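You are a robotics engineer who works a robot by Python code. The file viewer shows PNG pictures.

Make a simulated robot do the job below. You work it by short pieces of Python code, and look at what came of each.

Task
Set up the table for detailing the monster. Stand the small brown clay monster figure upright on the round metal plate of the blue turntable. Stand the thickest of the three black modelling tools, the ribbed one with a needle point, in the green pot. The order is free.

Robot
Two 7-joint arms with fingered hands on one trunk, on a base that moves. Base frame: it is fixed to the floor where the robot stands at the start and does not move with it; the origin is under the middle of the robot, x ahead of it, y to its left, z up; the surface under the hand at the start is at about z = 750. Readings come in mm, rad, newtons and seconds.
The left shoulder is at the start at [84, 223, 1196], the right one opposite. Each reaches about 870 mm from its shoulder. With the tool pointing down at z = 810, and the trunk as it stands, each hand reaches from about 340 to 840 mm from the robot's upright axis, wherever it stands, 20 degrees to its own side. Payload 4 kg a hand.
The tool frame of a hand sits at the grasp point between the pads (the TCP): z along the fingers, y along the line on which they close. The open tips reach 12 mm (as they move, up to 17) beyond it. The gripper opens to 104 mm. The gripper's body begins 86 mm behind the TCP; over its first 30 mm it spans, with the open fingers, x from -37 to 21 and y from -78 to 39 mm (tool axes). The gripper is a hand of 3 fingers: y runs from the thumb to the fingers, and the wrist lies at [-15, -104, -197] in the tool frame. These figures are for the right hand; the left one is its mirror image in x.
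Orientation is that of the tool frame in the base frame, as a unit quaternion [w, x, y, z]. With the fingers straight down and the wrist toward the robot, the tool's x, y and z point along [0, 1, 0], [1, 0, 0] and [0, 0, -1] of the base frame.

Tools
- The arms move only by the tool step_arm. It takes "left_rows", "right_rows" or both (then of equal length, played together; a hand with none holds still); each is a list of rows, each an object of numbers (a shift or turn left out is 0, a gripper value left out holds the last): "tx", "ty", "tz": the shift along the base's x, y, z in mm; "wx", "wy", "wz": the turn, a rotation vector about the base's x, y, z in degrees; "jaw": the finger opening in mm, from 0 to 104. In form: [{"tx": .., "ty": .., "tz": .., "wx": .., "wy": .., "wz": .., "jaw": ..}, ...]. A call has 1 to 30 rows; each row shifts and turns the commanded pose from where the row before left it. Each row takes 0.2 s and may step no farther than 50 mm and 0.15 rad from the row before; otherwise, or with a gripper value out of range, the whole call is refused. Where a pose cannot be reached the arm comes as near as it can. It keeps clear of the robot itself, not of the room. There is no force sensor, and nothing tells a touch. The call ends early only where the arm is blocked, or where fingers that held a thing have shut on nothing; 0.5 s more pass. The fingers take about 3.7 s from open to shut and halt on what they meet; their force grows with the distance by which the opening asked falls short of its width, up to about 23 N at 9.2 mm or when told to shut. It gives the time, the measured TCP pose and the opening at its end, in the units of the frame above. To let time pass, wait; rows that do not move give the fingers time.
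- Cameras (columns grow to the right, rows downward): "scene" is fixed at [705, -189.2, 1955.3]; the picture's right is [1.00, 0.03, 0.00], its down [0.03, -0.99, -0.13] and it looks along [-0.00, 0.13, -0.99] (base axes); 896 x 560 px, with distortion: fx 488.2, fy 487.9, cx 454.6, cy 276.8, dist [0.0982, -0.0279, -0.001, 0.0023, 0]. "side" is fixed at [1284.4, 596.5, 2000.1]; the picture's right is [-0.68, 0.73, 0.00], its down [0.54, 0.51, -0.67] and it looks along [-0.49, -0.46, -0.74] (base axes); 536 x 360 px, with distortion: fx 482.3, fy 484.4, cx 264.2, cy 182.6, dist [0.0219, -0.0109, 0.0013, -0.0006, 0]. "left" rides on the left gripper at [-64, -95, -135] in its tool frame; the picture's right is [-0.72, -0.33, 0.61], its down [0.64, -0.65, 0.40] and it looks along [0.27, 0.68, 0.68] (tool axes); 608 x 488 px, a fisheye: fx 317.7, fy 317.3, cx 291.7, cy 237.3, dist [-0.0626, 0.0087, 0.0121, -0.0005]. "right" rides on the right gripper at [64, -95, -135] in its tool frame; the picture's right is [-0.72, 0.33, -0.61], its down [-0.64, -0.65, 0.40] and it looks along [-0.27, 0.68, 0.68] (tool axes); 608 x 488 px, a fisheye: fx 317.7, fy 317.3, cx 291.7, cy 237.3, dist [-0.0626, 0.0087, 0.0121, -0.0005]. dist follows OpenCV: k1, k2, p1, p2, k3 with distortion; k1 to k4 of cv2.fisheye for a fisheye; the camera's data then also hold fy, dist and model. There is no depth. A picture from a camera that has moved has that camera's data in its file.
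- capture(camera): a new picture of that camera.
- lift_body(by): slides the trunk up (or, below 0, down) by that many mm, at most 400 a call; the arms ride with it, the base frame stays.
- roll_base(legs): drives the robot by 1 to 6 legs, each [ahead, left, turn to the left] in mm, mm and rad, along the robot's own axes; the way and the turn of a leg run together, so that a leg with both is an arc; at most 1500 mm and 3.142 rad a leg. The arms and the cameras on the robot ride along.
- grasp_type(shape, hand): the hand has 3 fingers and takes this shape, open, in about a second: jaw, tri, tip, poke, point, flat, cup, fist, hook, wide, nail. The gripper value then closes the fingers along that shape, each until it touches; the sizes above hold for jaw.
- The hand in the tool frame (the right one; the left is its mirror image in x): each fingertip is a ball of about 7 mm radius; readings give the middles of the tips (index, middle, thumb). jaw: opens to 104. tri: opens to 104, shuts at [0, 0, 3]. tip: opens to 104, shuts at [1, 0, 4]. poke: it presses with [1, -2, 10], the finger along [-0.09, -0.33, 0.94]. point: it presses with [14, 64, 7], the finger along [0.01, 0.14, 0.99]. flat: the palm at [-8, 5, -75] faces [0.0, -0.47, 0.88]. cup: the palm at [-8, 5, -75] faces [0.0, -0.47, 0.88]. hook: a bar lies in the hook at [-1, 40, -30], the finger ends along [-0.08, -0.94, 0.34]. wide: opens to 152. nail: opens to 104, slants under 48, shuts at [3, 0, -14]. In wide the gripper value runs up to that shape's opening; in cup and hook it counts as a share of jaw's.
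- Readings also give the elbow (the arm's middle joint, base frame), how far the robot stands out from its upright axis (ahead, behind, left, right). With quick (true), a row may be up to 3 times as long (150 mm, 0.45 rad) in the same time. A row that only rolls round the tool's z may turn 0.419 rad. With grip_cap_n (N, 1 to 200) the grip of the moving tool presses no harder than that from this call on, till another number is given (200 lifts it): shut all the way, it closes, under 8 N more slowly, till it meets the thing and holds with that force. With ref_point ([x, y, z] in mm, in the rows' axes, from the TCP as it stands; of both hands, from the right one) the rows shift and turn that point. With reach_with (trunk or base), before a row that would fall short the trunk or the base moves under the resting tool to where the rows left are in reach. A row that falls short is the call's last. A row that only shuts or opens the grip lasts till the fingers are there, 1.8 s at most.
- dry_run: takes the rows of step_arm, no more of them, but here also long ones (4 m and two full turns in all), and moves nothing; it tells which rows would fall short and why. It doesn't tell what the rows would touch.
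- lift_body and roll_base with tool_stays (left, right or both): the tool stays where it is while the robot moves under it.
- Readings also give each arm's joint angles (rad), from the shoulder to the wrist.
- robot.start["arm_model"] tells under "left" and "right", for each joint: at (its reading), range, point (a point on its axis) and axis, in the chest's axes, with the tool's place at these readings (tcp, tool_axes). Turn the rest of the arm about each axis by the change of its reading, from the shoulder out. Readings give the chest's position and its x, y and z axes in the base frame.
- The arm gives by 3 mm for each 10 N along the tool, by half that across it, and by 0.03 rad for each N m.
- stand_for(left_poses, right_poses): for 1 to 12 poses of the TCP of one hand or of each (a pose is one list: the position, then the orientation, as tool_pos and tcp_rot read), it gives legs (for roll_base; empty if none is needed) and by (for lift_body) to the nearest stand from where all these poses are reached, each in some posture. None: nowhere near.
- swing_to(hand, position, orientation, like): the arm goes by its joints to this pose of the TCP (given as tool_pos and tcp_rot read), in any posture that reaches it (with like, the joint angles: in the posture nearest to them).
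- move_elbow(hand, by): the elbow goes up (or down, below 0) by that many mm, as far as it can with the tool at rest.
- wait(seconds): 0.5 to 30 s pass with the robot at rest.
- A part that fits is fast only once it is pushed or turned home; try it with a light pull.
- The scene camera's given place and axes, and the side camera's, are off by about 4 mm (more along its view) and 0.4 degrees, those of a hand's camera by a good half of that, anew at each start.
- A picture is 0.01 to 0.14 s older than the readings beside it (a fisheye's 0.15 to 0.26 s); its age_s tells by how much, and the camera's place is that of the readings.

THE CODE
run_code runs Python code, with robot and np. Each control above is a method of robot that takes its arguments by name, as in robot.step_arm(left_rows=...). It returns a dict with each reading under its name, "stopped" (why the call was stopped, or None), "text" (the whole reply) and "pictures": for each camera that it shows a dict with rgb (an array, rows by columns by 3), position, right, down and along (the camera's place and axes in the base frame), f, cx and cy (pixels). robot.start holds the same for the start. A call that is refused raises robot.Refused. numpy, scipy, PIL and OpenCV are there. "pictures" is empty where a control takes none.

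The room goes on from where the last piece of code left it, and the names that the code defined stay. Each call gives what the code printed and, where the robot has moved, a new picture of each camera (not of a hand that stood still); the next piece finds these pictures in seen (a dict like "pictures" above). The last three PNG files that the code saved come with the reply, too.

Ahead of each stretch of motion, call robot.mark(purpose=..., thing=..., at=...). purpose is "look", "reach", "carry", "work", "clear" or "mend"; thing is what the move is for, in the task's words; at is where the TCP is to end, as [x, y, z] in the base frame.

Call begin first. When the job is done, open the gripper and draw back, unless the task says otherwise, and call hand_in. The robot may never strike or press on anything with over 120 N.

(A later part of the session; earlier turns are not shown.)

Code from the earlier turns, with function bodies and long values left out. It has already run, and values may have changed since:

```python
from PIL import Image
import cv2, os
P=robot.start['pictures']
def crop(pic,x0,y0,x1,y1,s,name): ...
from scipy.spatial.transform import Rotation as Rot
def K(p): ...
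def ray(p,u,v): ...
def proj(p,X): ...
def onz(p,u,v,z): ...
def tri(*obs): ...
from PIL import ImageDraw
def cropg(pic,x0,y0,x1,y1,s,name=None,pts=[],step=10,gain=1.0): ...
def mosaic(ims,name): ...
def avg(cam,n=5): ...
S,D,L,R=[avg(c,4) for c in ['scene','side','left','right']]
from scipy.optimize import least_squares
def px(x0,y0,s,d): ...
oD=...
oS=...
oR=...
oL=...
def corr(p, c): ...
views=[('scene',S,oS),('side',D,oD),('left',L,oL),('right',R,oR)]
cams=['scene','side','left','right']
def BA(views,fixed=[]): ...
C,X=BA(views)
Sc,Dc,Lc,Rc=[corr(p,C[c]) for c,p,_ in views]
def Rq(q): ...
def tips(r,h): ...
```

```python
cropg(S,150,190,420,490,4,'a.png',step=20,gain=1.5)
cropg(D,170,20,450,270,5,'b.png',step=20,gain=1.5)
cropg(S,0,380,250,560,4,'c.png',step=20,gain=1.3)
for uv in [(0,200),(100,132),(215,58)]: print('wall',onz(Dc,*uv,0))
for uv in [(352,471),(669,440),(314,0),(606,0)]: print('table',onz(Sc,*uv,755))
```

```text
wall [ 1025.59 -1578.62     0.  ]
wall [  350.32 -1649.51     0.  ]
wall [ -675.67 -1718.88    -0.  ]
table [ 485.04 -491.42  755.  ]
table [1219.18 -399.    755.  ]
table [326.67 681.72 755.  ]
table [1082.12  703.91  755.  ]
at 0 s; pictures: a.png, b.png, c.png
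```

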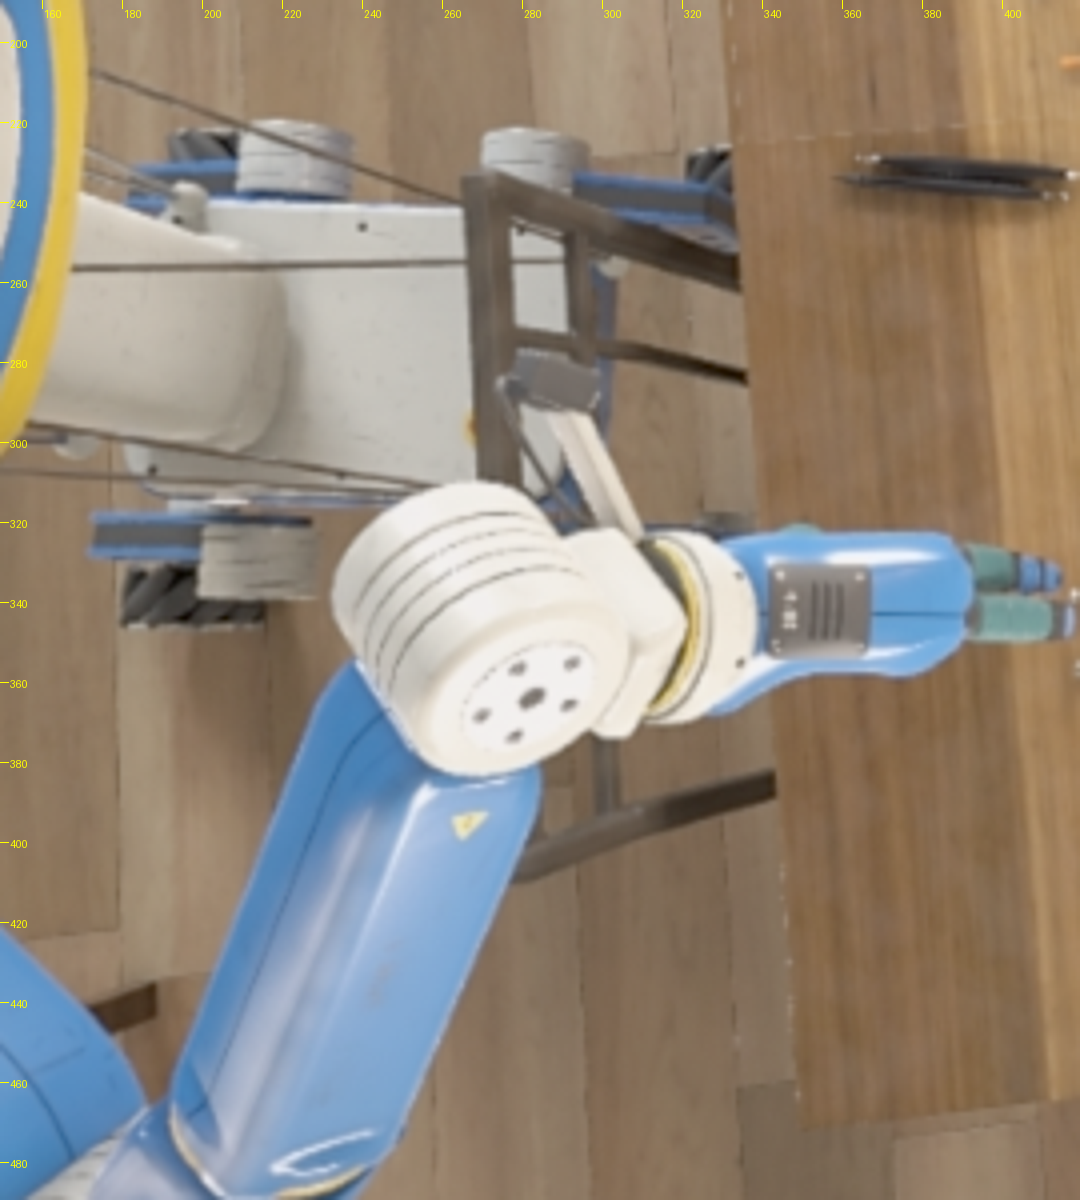

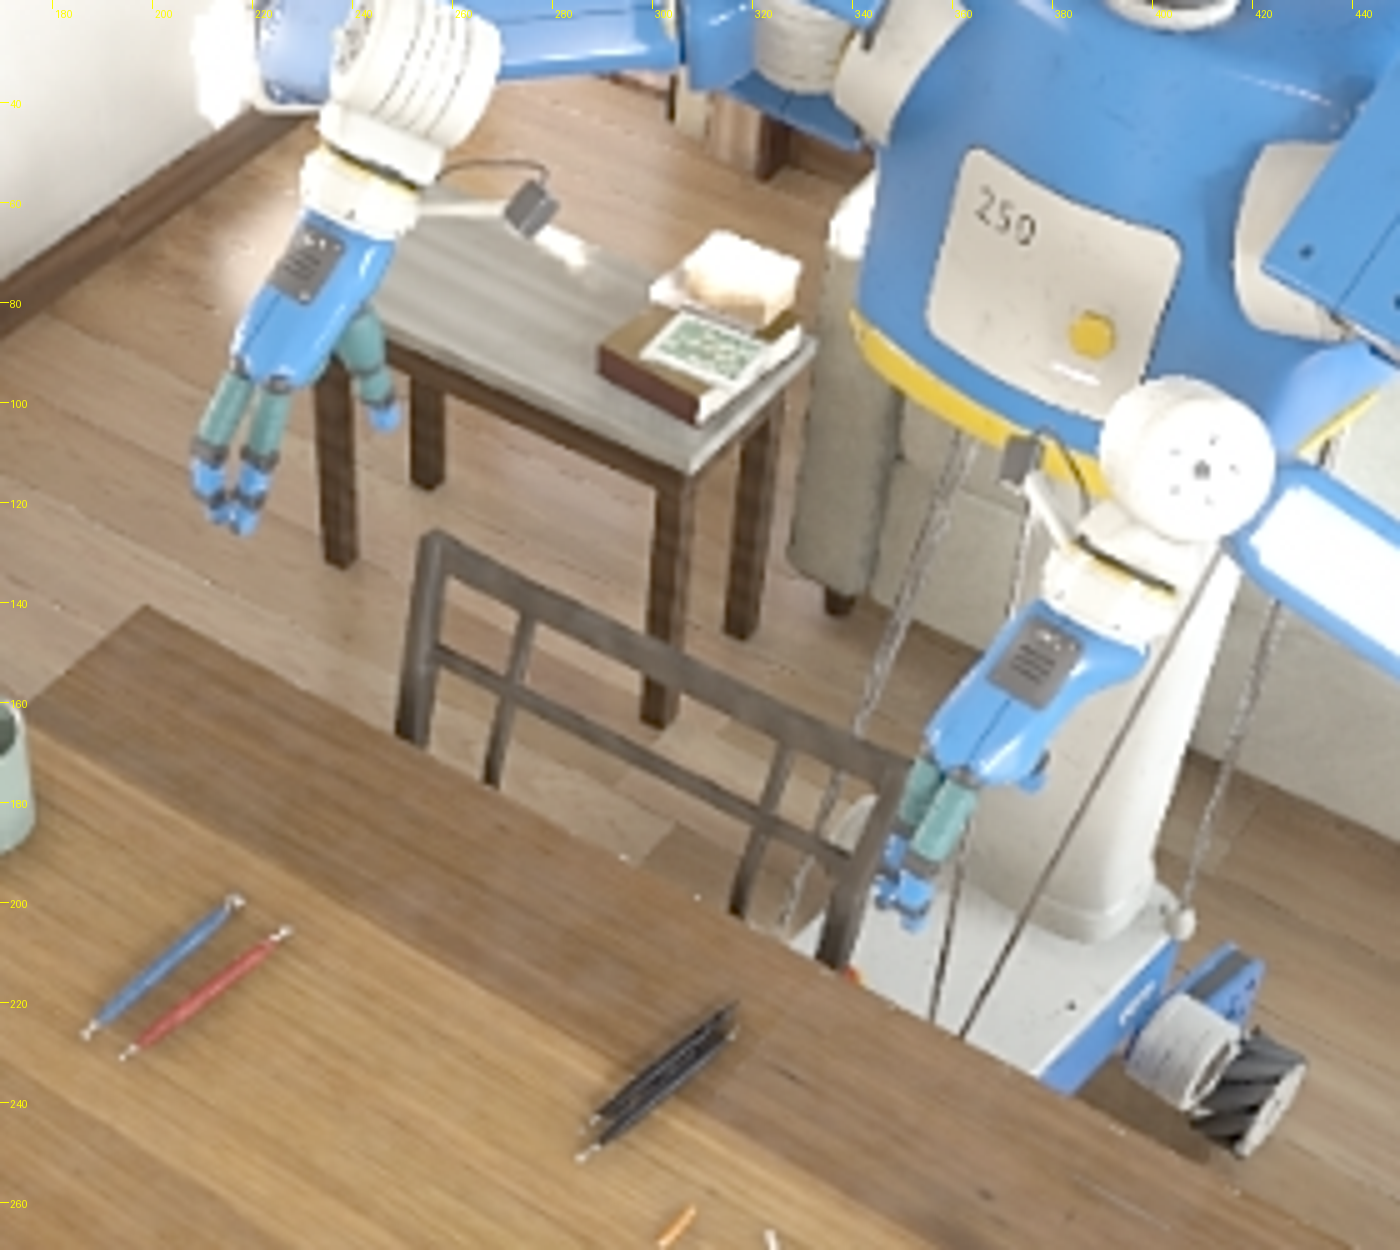

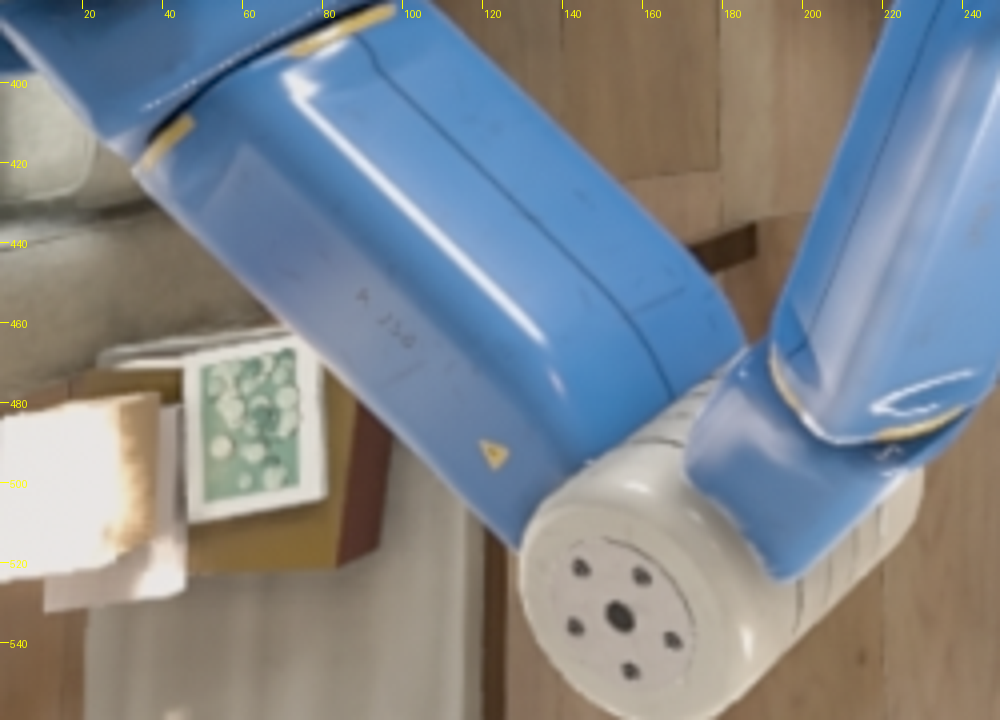

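```python
print('chair top R',tri((Sc,278,407),(Dc,256.5,126.5)))
print('chair top L',tri((Sc,268,233),(Dc,352,172)))
for z in (850,880,900): print(z,onz(Sc,265,233,z),onz(Sc,268,309,z))
print('side tbl legs',onz(Dc,301.5,165.5,0),onz(Dc,238,133.5,0),onz(Sc,188,435,0))
print('side tbl top',[onz(Dc,308,114,z) for z in (450,500,550)],[onz(Sc,120,550,z) for z in (450,500,550)])
print('sofa',onz(Dc,338,143,0),onz(Dc,440,185,50))
print('wheels',onz(Sc,180,346,70),onz(Sc,216,346,70),onz(Sc,321,226,70),onz(Sc,192,222,70),onz(Dc,424,241,70))
print('front wheel',onz(Lc,505,412,70),onz(Lc,511,438,70),onz(Lc,520,407,70))
print('chair post from L', tri((Lc,540,366),(Sc,270,234)), )
# post line: plane intersections
def plane(p,a,b):
    o,d1=ray(p,*a);_,d2=ray(p,*b);n=np.cross(d1,d2);return o,n/np.linalg.norm(n)
def hit(p,uv,pl):
    o,d=ray(p,*uv);return o+d*((pl[0]-o)@pl[1])/(d@pl[1])
pl=plane(Dc,(256,130),(252,168))
print('R post',hit(Sc,(282,405),pl),hit(Sc,(310,394),pl),hit(Sc,(342,385),pl))
def q_of(M):
    q=Rot.from_matrix(M).as_quat(); return [q[3],q[0],q[1],q[2]]
M0=np.array([[0,1,0],[1,0,0],[0,0,-1.]]).T
def ori(yaw=0,pitch=0,roll=0):
    # pitch>0: fingers tilt forward (away from wrist); roll about heading axis
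    return (Rot.from_euler('z',yaw,degrees=True)*Rot.from_euler('y',-pitch,degrees=True)*Rot.from_euler('x',roll,degrees=True)).as_matrix()@M0
for h in ('left','right'):
  for pit in (0,20,40):
    for x in (1022,985):
        r=robot.stand_for(**{h+'_poses':[[x,-225,830]+q_of(ori(-20 if h=='left' else 0,pit))]}); print(h,pit,x,r['text'][:200])
```

```text
chair top R (array([ 321.2, -342.2,  814.6]), [2.1, 2.1])
chair top L (array([269.3,  53.5, 818.7]), [1.2, 1.2])
850 [275.71  45.88 850.  ] [ 295.42 -126.99  850.  ]
880 [287.38  39.52 880.  ] [ 306.56 -128.66  880.  ]
900 [295.16  35.28 900.  ] [ 313.98 -129.78  900.  ]
side tbl legs [-279.11 -564.77    0.  ] [ -220.18 -1024.43     0.  ] [-271.73 -558.27    0.  ]
side tbl top [array([-220.  , -508.17,  450.  ]), array([-171.45, -472.52,  500.  ]), array([-122.89, -436.87,  550.  ])] [array([-190.34, -775.7 ,  450.  ]), array([-160.58, -756.23,  500.  ]), array([-130.83, -736.76,  550.  ])]
sofa [-573.63 -525.77   -0.  ] [-641.88  104.32   50.  ]
wheels [-301.15 -228.36   70.  ] [-172.22 -226.11   70.  ] [184.62 246.52  70.  ] [-303.82  244.37   70.  ] [-243.36  236.     70.  ]
front wheel [297.97 206.32  70.  ] [201.72 231.11  70.  ] [279.26 155.23  70.  ]
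chair post from L (array([353.1,  75.3, 902.8]), [62.2, 62.2])
R post [ 322.24 -342.62  786.74] [ 353.67 -329.14  677.82] [ 388.15 -324.42  471.61]
left 0 1022 legs: [[525.0, -750.0, 0.0]]
by: 0.0
left 0 985 legs: [[375.0, -675.0, 0.0], [0.0, 0.0, -0.262]]
by: 0.0
left 20 1022 legs: [[525.0, -750.0, 0.0]]
by: 0.0
left 20 985 legs: [[75.0, -75.0, 0.0], [0.0, 0.0, -1.047]]
by: -200.0
left 40 1022 legs: [[75.0, -75.0, 0.0], [0.0, 0.0, -1.047]]
by: -200.0
left 40 985 legs: [[75.0, -75.0, 0.0], [0.0, 0.0, -1.047]]
by: -200.0
right 0 1022 legs: None
by: None
right 0 985 legs: [[75.0, -150.0, 0.0], [0.0, 0.0, 1.047]]
by: -100.0
right 20 1022 legs: [[75.0, -150.0, 0.0], [0.0, 0.0, 1.047]]
by: -200.0
right 20 985 legs: [[75.0, -150.0, 0.0], [0.0, 0.0, 1.047]]
by: -200.0
right 40 1022 legs: [[75.0, -150.0, 0.0], [0.0, 0.0, 1.047]]
by: -200.0
right 40 985 legs: [[75.0, -75.0, 0.0], [0.0, 0.0, 0.524]]
by: -200.0
at 0 s; pictures: scene, side
```

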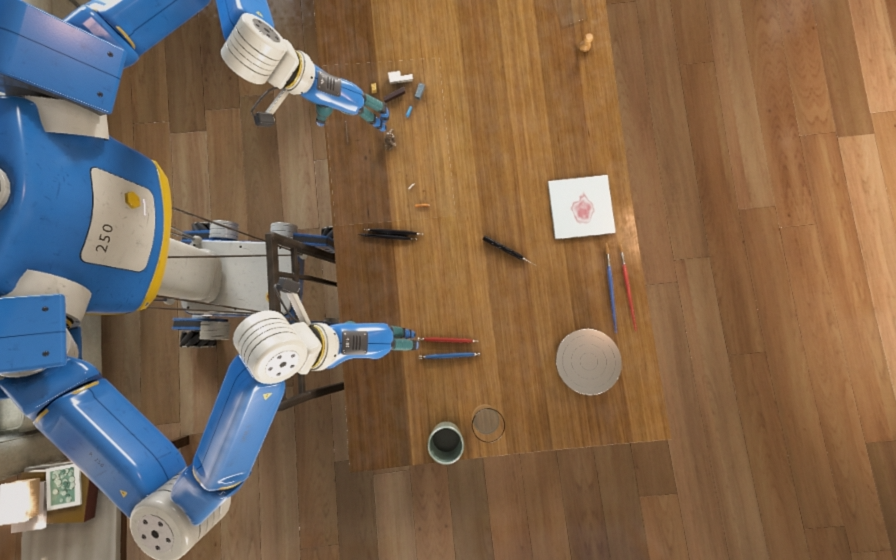

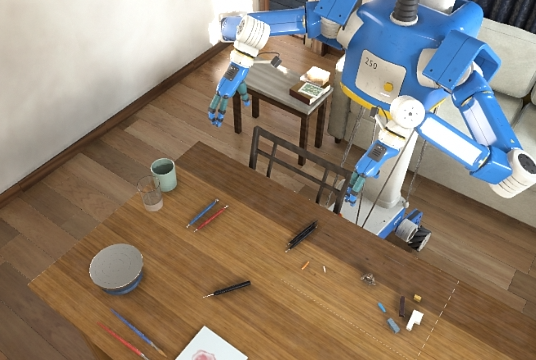

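```python
ptsL=[[269,53,818],[337,45,470],[337,45,0],[290,45,0],[240,205,70],[306,240,70]]
ptsR=[[321,-342,815],[388,-324,470],[388,-324,0],[340,-335,0],[240,-205,70],[306,-240,70]]
for X_ in ptsL+ptsR: print(X_,proj(Lc,X_),proj(Rc,X_))
cropg(Lc,470,290,608,488,6,'a.png',pts=ptsL+ptsR,gain=1.8)
cropg(Rc,0,350,260,488,6,'b.png',pts=ptsL+ptsR,gain=1.8)
```

```text
[269, 53, 818] [630.32 414.33] [-98.89 410.57]
[337, 45, 470] [557.44 370.57] [ -3.81 376.76]
[337, 45, 0] [536.06 373.18] [ 27.13 377.06]
[290, 45, 0] [542.29 383.17] [ 21.18 386.56]
[240, 205, 70] [512.76 424.84] [-22.17 366.54]
[306, 240, 70] [495.59 416.07] [-19.41 345.6 ]
[321, -342, 815] [758.84 161.78] [170.93 539.77]
[388, -324, 470] [644.24 240.19] [133.54 454.01]
[388, -324, 0] [598.47 292.79] [112.86 426.75]
[340, -335, 0] [607.7  300.17] [110.08 437.86]
[240, -205, 70] [605.69 343.7 ] [ 69.1  442.36]
[306, -240, 70] [602.01 321.94] [ 85.26 434.  ]
at 0 s; pictures: a.png, b.png
```

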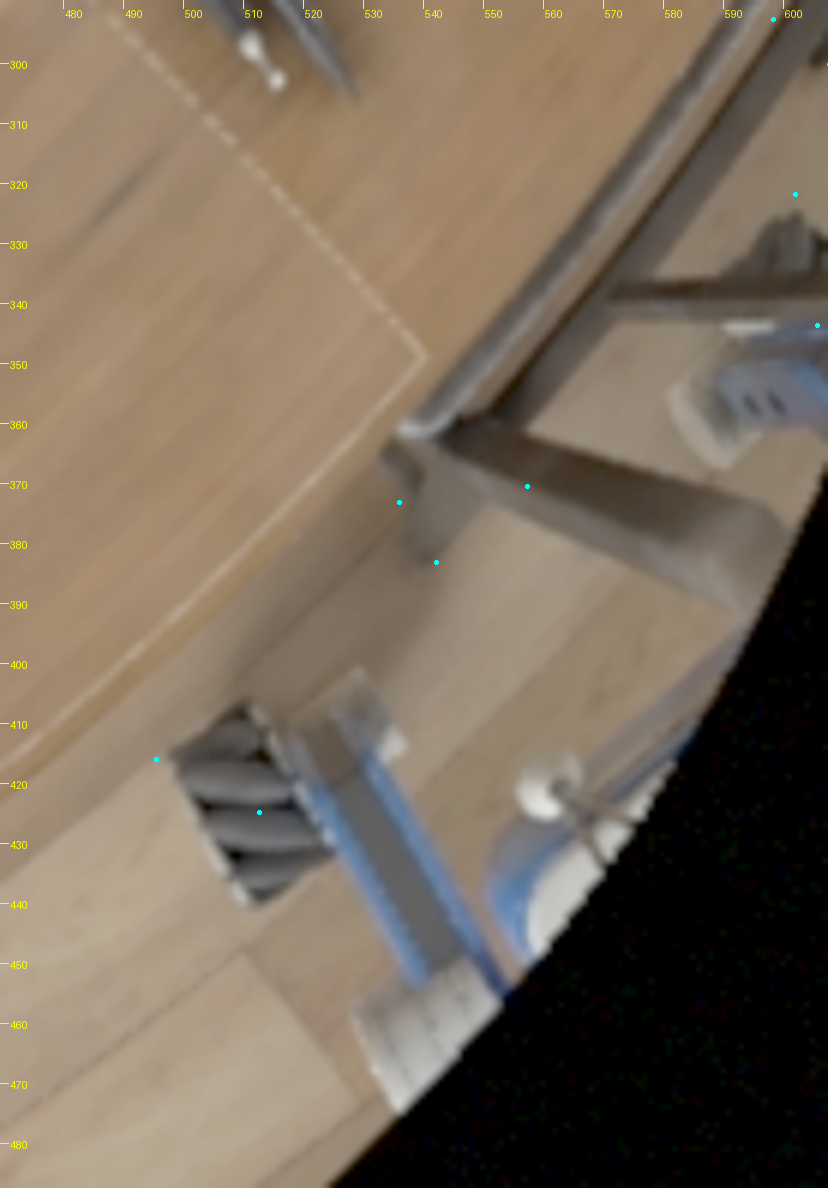

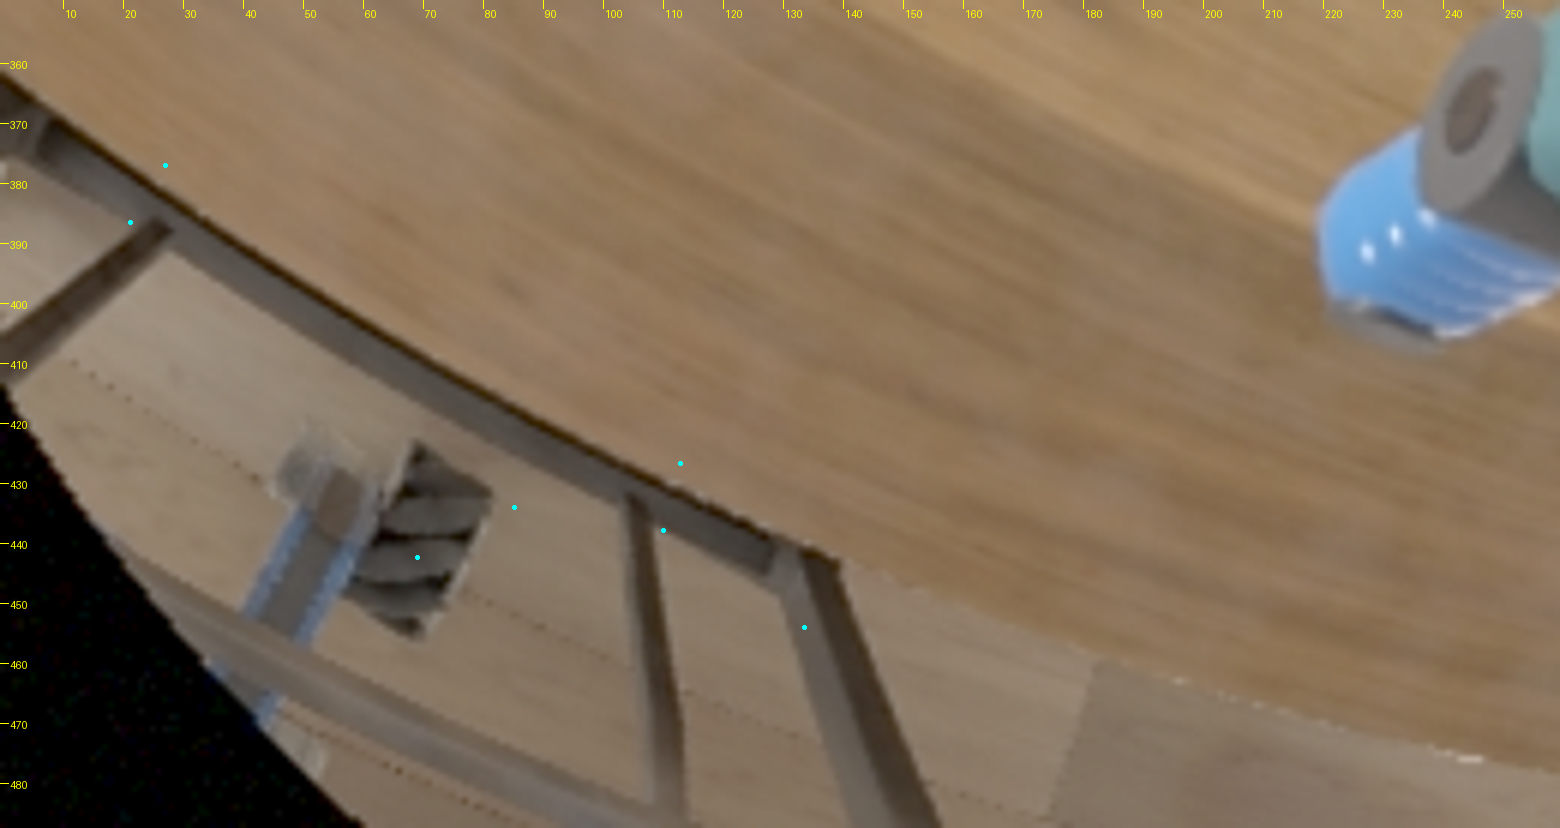

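```python
print('red',tri((Sc,390.7,135),(Dc,368.5,274.5),(Lc,356.7,366)))
print('armA',tri((Sc,394.5,144),(Dc,361.5,278),(Lc,368,360)))
print('armB',tri((Sc,391,129.5),(Dc,374,284),(Lc,348,376)))
def projN(p,Xs):
    Xs=Xs-p['position']; c=np.stack([Xs@p['right'],Xs@p['down'],Xs@p['along']],-1)
    if p['model']=='fisheye':
        r=np.hypot(c[...,0],c[...,1]); t=np.arctan2(r,c[...,2]); k=p['dist']
        td=t*(1+k[0]*t**2+k[1]*t**4+k[2]*t**6+k[3]*t**8)
        return np.stack([p['cx']+p['f']*td*c[...,0]/r,p['cy']+p['fy']*td*c[...,1]/r],-1)
    return cv2.projectPoints(c.reshape(-1,3),np.zeros(3),np.zeros(3),K(p),np.array(p['dist']))[0].reshape(c.shape[:-1]+(2,))
def rect(p,cx,cy,z,half,s,gain=1.3,step=10):
    n=int(2*half*s); xs=cx-half+(np.arange(n)+.5)/s; ys=cy+half-(np.arange(n)+.5)/s
    G=np.stack(list(np.meshgrid(xs,ys))+[np.full((n,n),z)],-1); uv=projN(p,G).astype(np.float32)
    a=cv2.remap(p['rgb'],uv[...,0],uv[...,1],cv2.INTER_CUBIC); a=(255*(a/255.)**(1/gain)).astype(np.uint8)
    im=Image.fromarray(a); d=ImageDraw.Draw(im)
    for x in range(int((cx-half)//step+1)*step,int(cx+half),step):
        U=(x-cx+half)*s; d.line([U,0,U,8],fill='yellow'); d.text((U+2,8),str(x),fill='yellow')
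    for y in range(int((cy-half)//step+1)*step,int(cy+half),step):
        V=(cy+half-y)*s; d.line([0,V,8,V],fill='yellow'); d.text((10,V-4),str(y),fill='yellow')
    return im
mosaic([rect(p,535,315,756,50,5) for p in (Sc,Dc,Lc)],'a.png')
print('chest edge',tri((Sc,132,200),(Dc,388,87)),'corners',tri((Sc,143,309),(Dc,341,86)))
```

```text
red (array([542.8, 314.3, 793.5]), [0.2, 2.0, 2.0])
armA (array([549.9, 302. , 768.8]), [0.1, 0.1, 0.1])
armB (array([542.3, 339.5, 772. ]), [2.6, 1.0, 2.0])
chest edge (array([ 136.9,   46.5, 1090.8]), [1.6, 1.6]) corners (array([ 109.9, -138.9,  985.1]), [2.2, 2.2])
at 0 s; pictures: a.png
```

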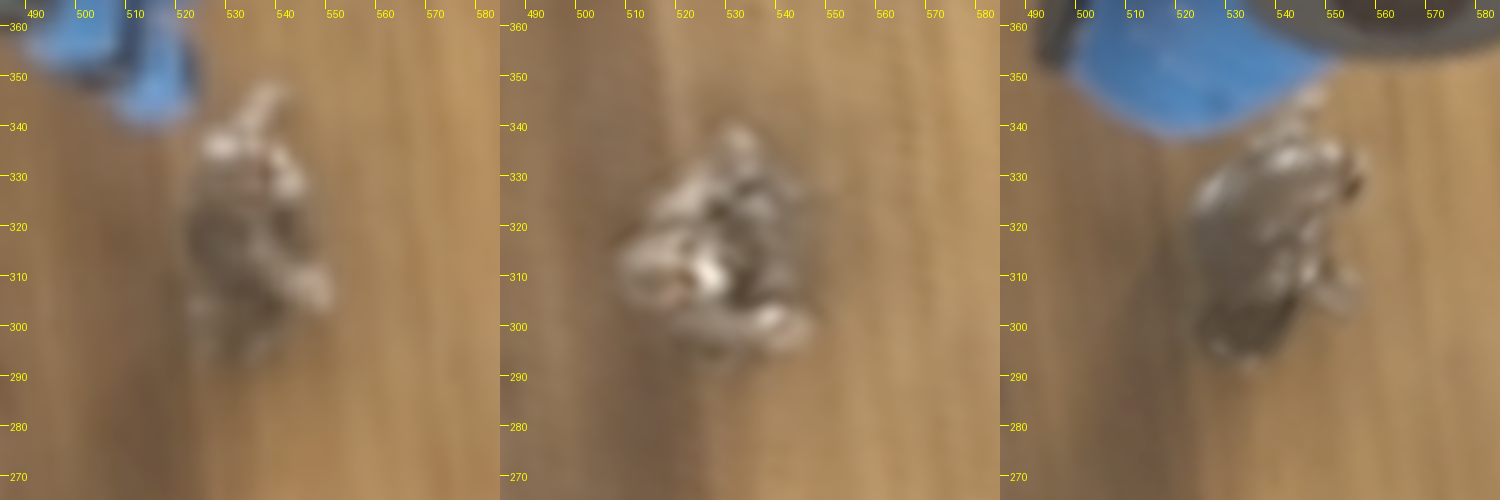

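```python
for z in (70,110):
    print(z,'R bracket',onz(Rc,45,431,z),onz(Rc,51,420,z),'R wheel',onz(Rc,69,423,z),onz(Rc,81,431,z),'L bracket',onz(Lc,529,401,z),onz(Lc,537,413,z))
print('foot',onz(Lc,541,383,0),onz(Lc,537,378,0),onz(Lc,546,379,0))
print('anchor',tri((Lc,561,421),(Sc,303,256)))
AM=robot.start['arm_model']
def FK(h,q):
    m=AM[h]; Rm=np.eye(3); t=np.zeros(3); pts=[]
    for i in range(7):
        p=np.array(m['point'][i]); pts.append(Rm@p+t)
        Ri=Rot.from_rotvec(np.array(m['axis'][i])*(q[i]-m['at'][i])).as_matrix()
        t=t+Rm@(p-Ri@p); Rm=Rm@Ri
    return Rm@np.array(m['tcp'])+t, Rm@np.array(m['tool_axes']).T, pts
def IK(h,pos,M,stand,q0):
    x,y,th,dz=stand; Rb=Rot.from_euler('z',th,degrees=True).as_matrix(); o=np.array([x,y,1189+dz])
    pl=Rb.T@(np.array(pos)-o); Ml=Rb.T@M; lo,hi=np.array(AM[h]['range']).T
    def f(q):
        p,Mq,_=FK(h,q); return np.r_[p-pl,200*Rot.from_matrix(Mq@Ml.T).as_rotvec(),0.5*(q-q0)]
    s=least_squares(f,np.clip(q0,lo+.01,hi-.01),bounds=(lo,hi)); _,_,pts=FK(h,s.x)
    return s.x,np.linalg.norm(s.fun[:6]),Rb@pts[3]+o,Rb@pts[5]+o
for stand in [(62,-215,60,-130),(60,-200,52,-150)]:
    q=np.array(AM['right']['at']); print(stand)
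    for n,p,M in [('mon102',(535,315,780),ori(102)),('mon12',(535,315,780),ori(12)),('plate',(1022,-225,834),ori(5)),('plate up',(1022,-225,900),ori(5)),('tool',(806,58,766),ori(63)),('pot',(700,-411,890),ori(100,0,-75)),('pot',(700,-411,1000),ori(100,0,-75)),('pot+',(700,-411,890),ori(100,0,75))]:
        q,e,el,w=IK('right',p,M,stand,q); print(n,q,round(e,1),el,w,M[:,0],M[:,2])
```

```text
70 R bracket [ 221.24 -113.69   70.  ] [ 272.01 -112.85   70.  ] R wheel [ 305.55 -171.98   70.  ] [ 306.66 -221.92   70.  ] L bracket [276.48 119.65  70.  ] [221.27 116.94  70.  ]
110 R bracket [ 230.09 -113.98  110.  ] [ 279.16 -113.16  110.  ] R wheel [ 311.58 -170.32  110.  ] [ 312.65 -218.58  110.  ] L bracket [281.31 120.83 110.  ] [228.06 118.22 110.  ]
foot [293.98  48.63   0.  ] [319.81  51.34   0.  ] [293.19  26.07   0.  ]
anchor (array([201.7,  82.9, 325. ]), [0.0, 0.0])
(62, -215, 60, -130)
mon102 [ 0.94  0.69 -0.7   1.26  1.2  -1.08 -0.21] 0.0 [ 553.22 -103.44  946.29] [571.52 215.95 977.23] [-0.98 -0.21  0.  ] [ 0.  0. -1.]
mon12 [ 1.03  0.42 -0.75  1.23  0.32 -1.74  1.49] 0.0 [490.99 -35.28 934.41] [435.96 278.47 977.24] [-0.21  0.98  0.  ] [ 0.  0. -1.]
plate [ 0.48  1.31 -0.01  0.65  0.94 -1.05  0.25] 0.0 [ 606.45 -320.55 1011.88] [ 919.23 -249.18 1031.23] [-0.09  1.    0.  ] [ 0.  0. -1.]
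plate up [ 0.57  1.39 -0.02  0.66  0.93 -1.16  0.23] 0.0 [ 610.38 -318.93 1042.06] [ 919.24 -249.19 1097.23] [-0.09  1.    0.  ] [ 0.  0. -1.]
tool [ 0.37  1.09 -0.15  1.36  1.14 -1.06 -0.07] 0.0 [ 586.67 -302.99  934.97] [772.05 -41.96 963.23] [-0.89  0.45  0.  ] [ 0.  0. -1.]
pot [-0.5   0.19  1.56  2.06  1.74 -1.35 -2.27] 0.0 [ 275.7  -449.86  791.09] [ 534.37 -546.28  955.66] [-0.25 -0.04 -0.97] [ 0.95  0.17 -0.26]
pot [-0.6   0.41  1.66  2.12  1.8  -1.34 -1.98] 0.0 [ 313.48 -504.32  836.  ] [ 534.37 -546.29 1065.65] [-0.25 -0.04 -0.97] [ 0.95  0.17 -0.26]
pot+ [-0.78  1.72 -0.06  0.92  2.86 -2.01 -1.18] 77.1 [ 550.83 -452.35 1105.65] [ 846.17 -466.64  979.68] [-0.25 -0.04  0.97] [-0.95 -0.17 -0.26]
(60, -200, 52, -150)
mon102 [ 1.06  0.53 -0.73  1.16  1.2  -1.12 -0.26] 0.0 [ 536.22 -100.94  936.78] [571.52 215.94 977.23] [-0.98 -0.21  0.  ] [ 0.  0. -1.]
mon12 [ 1.14  0.28 -0.81  1.13  0.35 -1.72  1.46] 0.0 [477.04 -37.39 934.25] [435.96 278.47 977.24] [-0.21  0.98  0.  ] [ 0.  0. -1.]
plate [ 0.82  1.21 -0.25  0.53  0.9  -1.05  0.2 ] 0.0 [ 603.88 -307.33 1009.57] [ 919.23 -249.18 1031.23] [-0.09  1.    0.  ] [ 0.  0. -1.]
plate up [ 0.96  1.26 -0.28  0.51  0.87 -1.16  0.17] 0.0 [ 606.91 -301.77 1042.61] [ 919.24 -249.19 1097.23] [-0.09  1.    0.  ] [ 0.  0. -1.]
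tool [ 0.61  1.02 -0.34  1.3   1.15 -1.09 -0.09] 0.0 [ 583.31 -299.44  926.06] [772.05 -41.96 963.23] [-0.89  0.45  0.  ] [ 0.  0. -1.]
pot [-0.41  0.3   1.45  2.08  1.68 -1.37 -2.18] 0.0 [ 287.82 -460.39  768.23] [ 534.37 -546.28  955.66] [-0.25 -0.04 -0.97] [ 0.95  0.17 -0.26]
pot [-0.47  0.55  1.56  2.12  1.74 -1.38 -1.89] 0.0 [ 333.71 -513.59  816.73] [ 534.37 -546.29 1065.65] [-0.25 -0.04 -0.97] [ 0.95  0.17 -0.26]
pot+ [ 0.9   1.82 -1.75  0.97  2.86 -2.01 -1.23] 80.3 [ 552.94 -440.24 1111.22] [ 848.07 -455.04  984.82] [-0.25 -0.04  0.97] [-0.95 -0.17 -0.26]
at 0 s; pictures: none, as the robot has not moved
```

```python
robot.mark(purpose="reach",thing="small brown clay monster figure",at=[535,315,780])
r=robot.roll_base(legs=[[-56.5,-227,1.047]])
print(r['text'])
```

```text
clock: 3.3
left_tool_pos: [118.7, 333.7, 1063.6]
left_tcp_rot: [0.0, 0.251, 0.968, -0.001]
left_finger_gap: 103.4
left_shape: jaw
left_fingertips: [[-6.6, 58.4, 3.1], [10.7, 58.9, 3.9], [0.3, -58.1, 1.1]]
left_joint angles: [0.745, 1.121, -0.361, 2.274, 1.012, -1.707, 0.983]
left_elbow: [-234.6, 246.0, 1122.9]
right_tool_pos: [509.7, 200.5, 1126.3]
right_tcp_rot: [0.001, 0.251, 0.968, -0.001]
right_finger_gap: 104.0
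right_shape: jaw
right_fingertips: [[6.2, 58.7, 2.7], [-11.5, 59.5, 3.6], [0.1, -59.5, 2.3]]
right_joint angles: [1.11, 1.059, -0.581, 1.965, 1.08, -1.681, 0.934]
right_elbow: [607.6, -156.0, 1183.1]
trunk travel left (down, up): [-606.0, 334.0]
robot x, y, heading: [61.7, -217.7, 1.058]
stands out: [657.0, 337.0, 561.0, 523.0]
chest position: [62.7, -212.0, 1188.4]
chest axes: [[0.4862, 0.8739, -0.0024], [-0.8739, 0.4862, -0.0005], [0.0008, 0.0023, 1.0]]
at 3 s; pictures: scene, right, left, side
```

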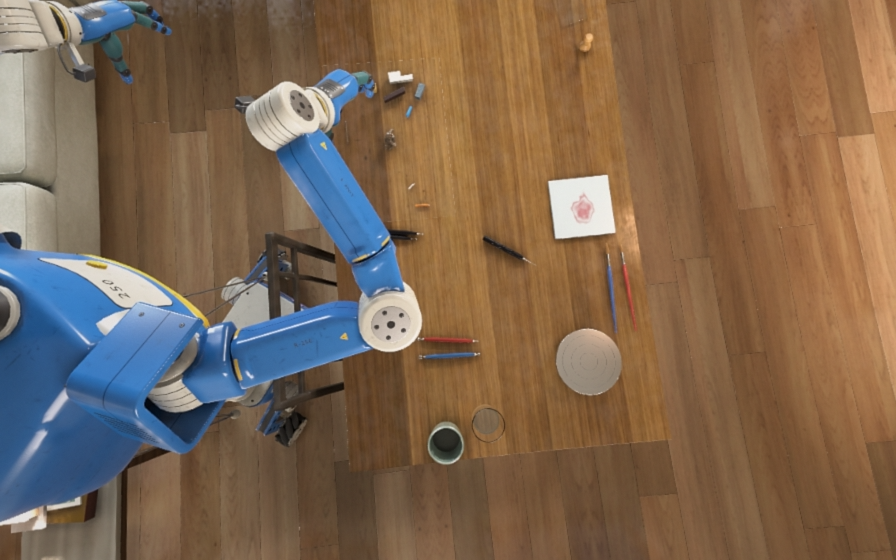

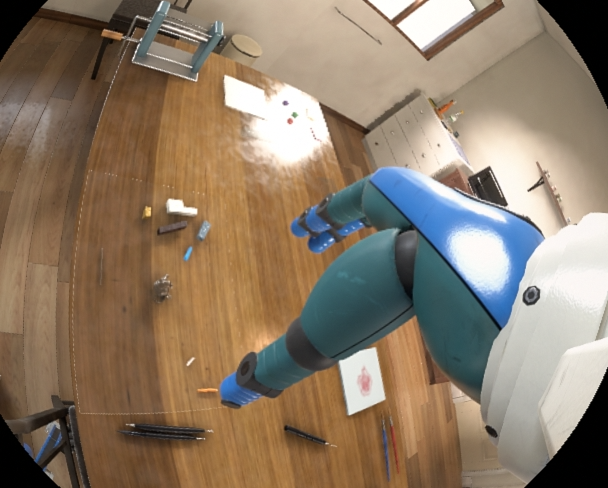

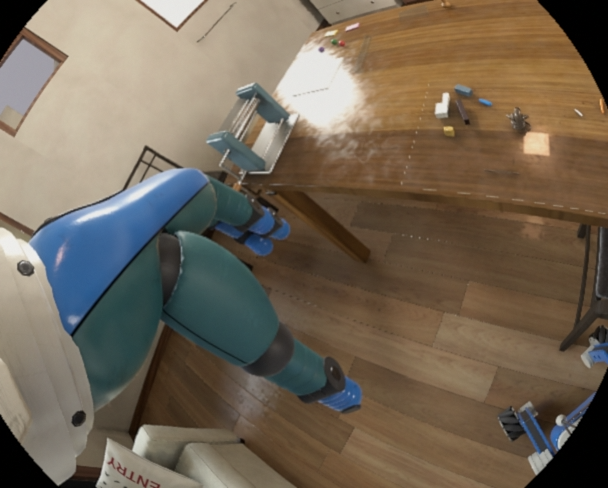

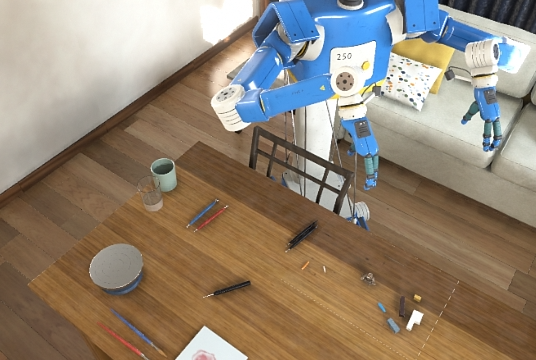

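```python
R1,L1=avg('right',3),avg('left',3)
R1c,L1c=corr(R1,C['right']),corr(L1,C['left'])
cropg(R1c,110,190,400,460,5,'a.png',pts=list(X.values()),step=20)
mosaic([cropg(R1c,140,264,188,312,14,gain=1.4),cropg(L1c,494,96,542,144,14,gain=1.4)],'b.png')
```

```text
at 3 s; pictures: a.png, b.png
```

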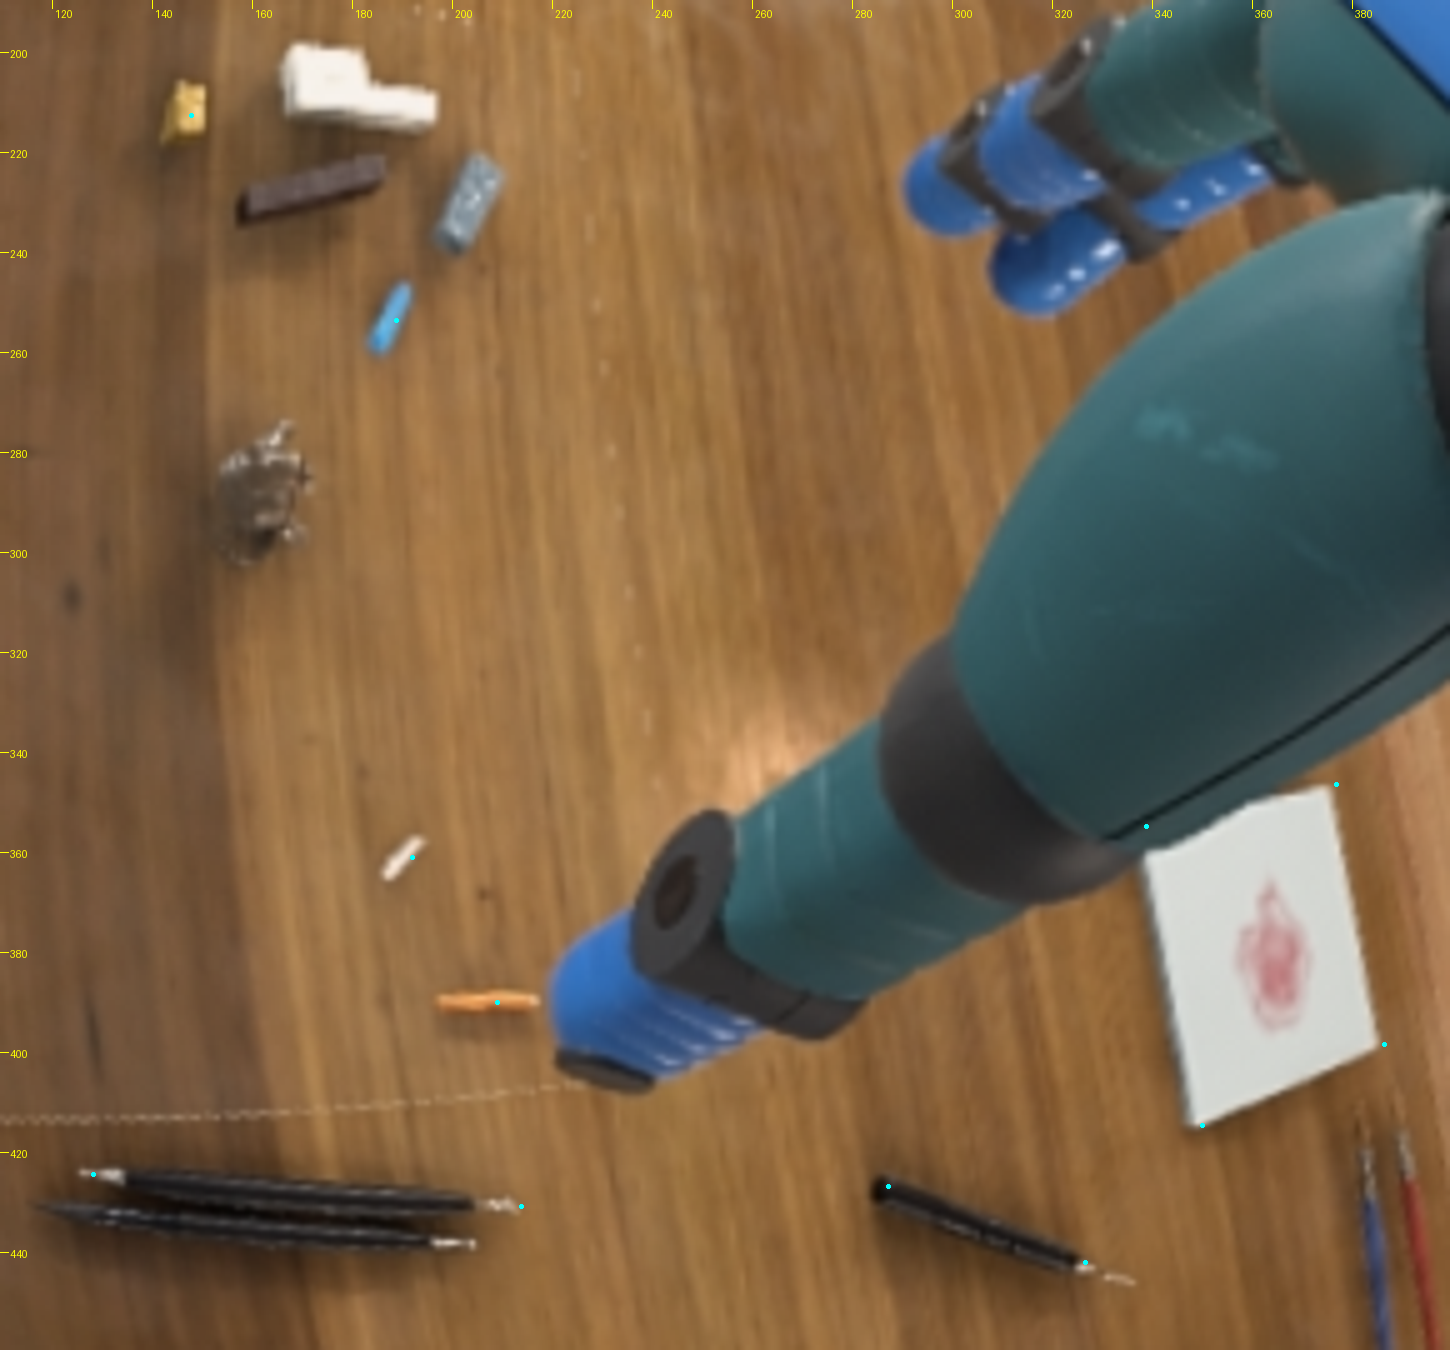

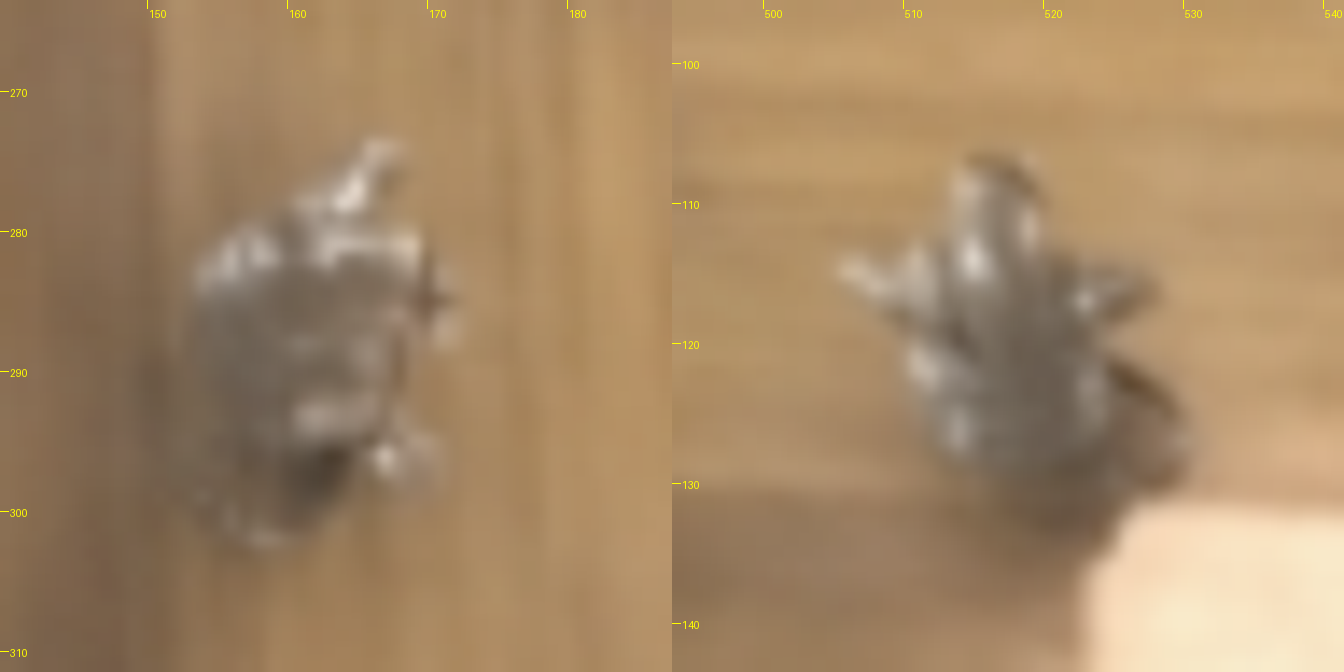

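```python
robot.mark(purpose="reach",thing="small brown clay monster figure",at=[535,315,780])
r=robot.lift_body(by=-135)
print(r['text'])
R2,L2=avg('right',3),avg('left',3)
R2c,L2c=corr(R2,C['right']),corr(L2,C['left'])
def zoom(p,Xc,half,s,gain=1.4,pts=[],step=10):
    u,v=proj(p,Xc).round().astype(int); return cropg(p,u-half,v-half,u+half,v+half,s,gain=gain,pts=pts,step=step)
mosaic([zoom(R2c,(535,315,772),30,12),zoom(L2c,(535,315,772),30,12)],'b.png')
```

```text
clock: 5.5
left_tool_pos: [119.3, 332.8, 930.8]
left_tcp_rot: [0.0, 0.251, 0.968, -0.001]
left_finger_gap: 103.4
left_shape: jaw
left_fingertips: [[-6.6, 58.4, 3.1], [10.7, 58.9, 3.9], [0.3, -58.1, 1.1]]
left_joint angles: [0.745, 1.119, -0.36, 2.276, 1.011, -1.709, 0.983]
left_elbow: [-231.9, 246.5, 987.9]
right_tool_pos: [510.4, 200.1, 991.0]
right_tcp_rot: [0.0, 0.251, 0.968, -0.001]
right_finger_gap: 104.0
right_shape: jaw
right_fingertips: [[6.2, 58.7, 2.7], [-11.5, 59.5, 3.6], [0.1, -59.5, 2.3]]
right_joint angles: [1.108, 1.058, -0.578, 1.965, 1.077, -1.682, 0.932]
right_elbow: [603.6, -152.1, 1046.3]
trunk travel left (down, up): [-471.0, 469.0]
robot x, y, heading: [61.7, -217.7, 1.058]
stands out: [657.0, 337.0, 560.0, 523.0]
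chest position: [63.5, -214.2, 1055.6]
chest axes: [[0.4866, 0.8736, -0.0021], [-0.8736, 0.4866, -0.0001], [0.0009, 0.0019, 1.0]]
at 6 s; pictures: scene, right, left, side, b.png
```

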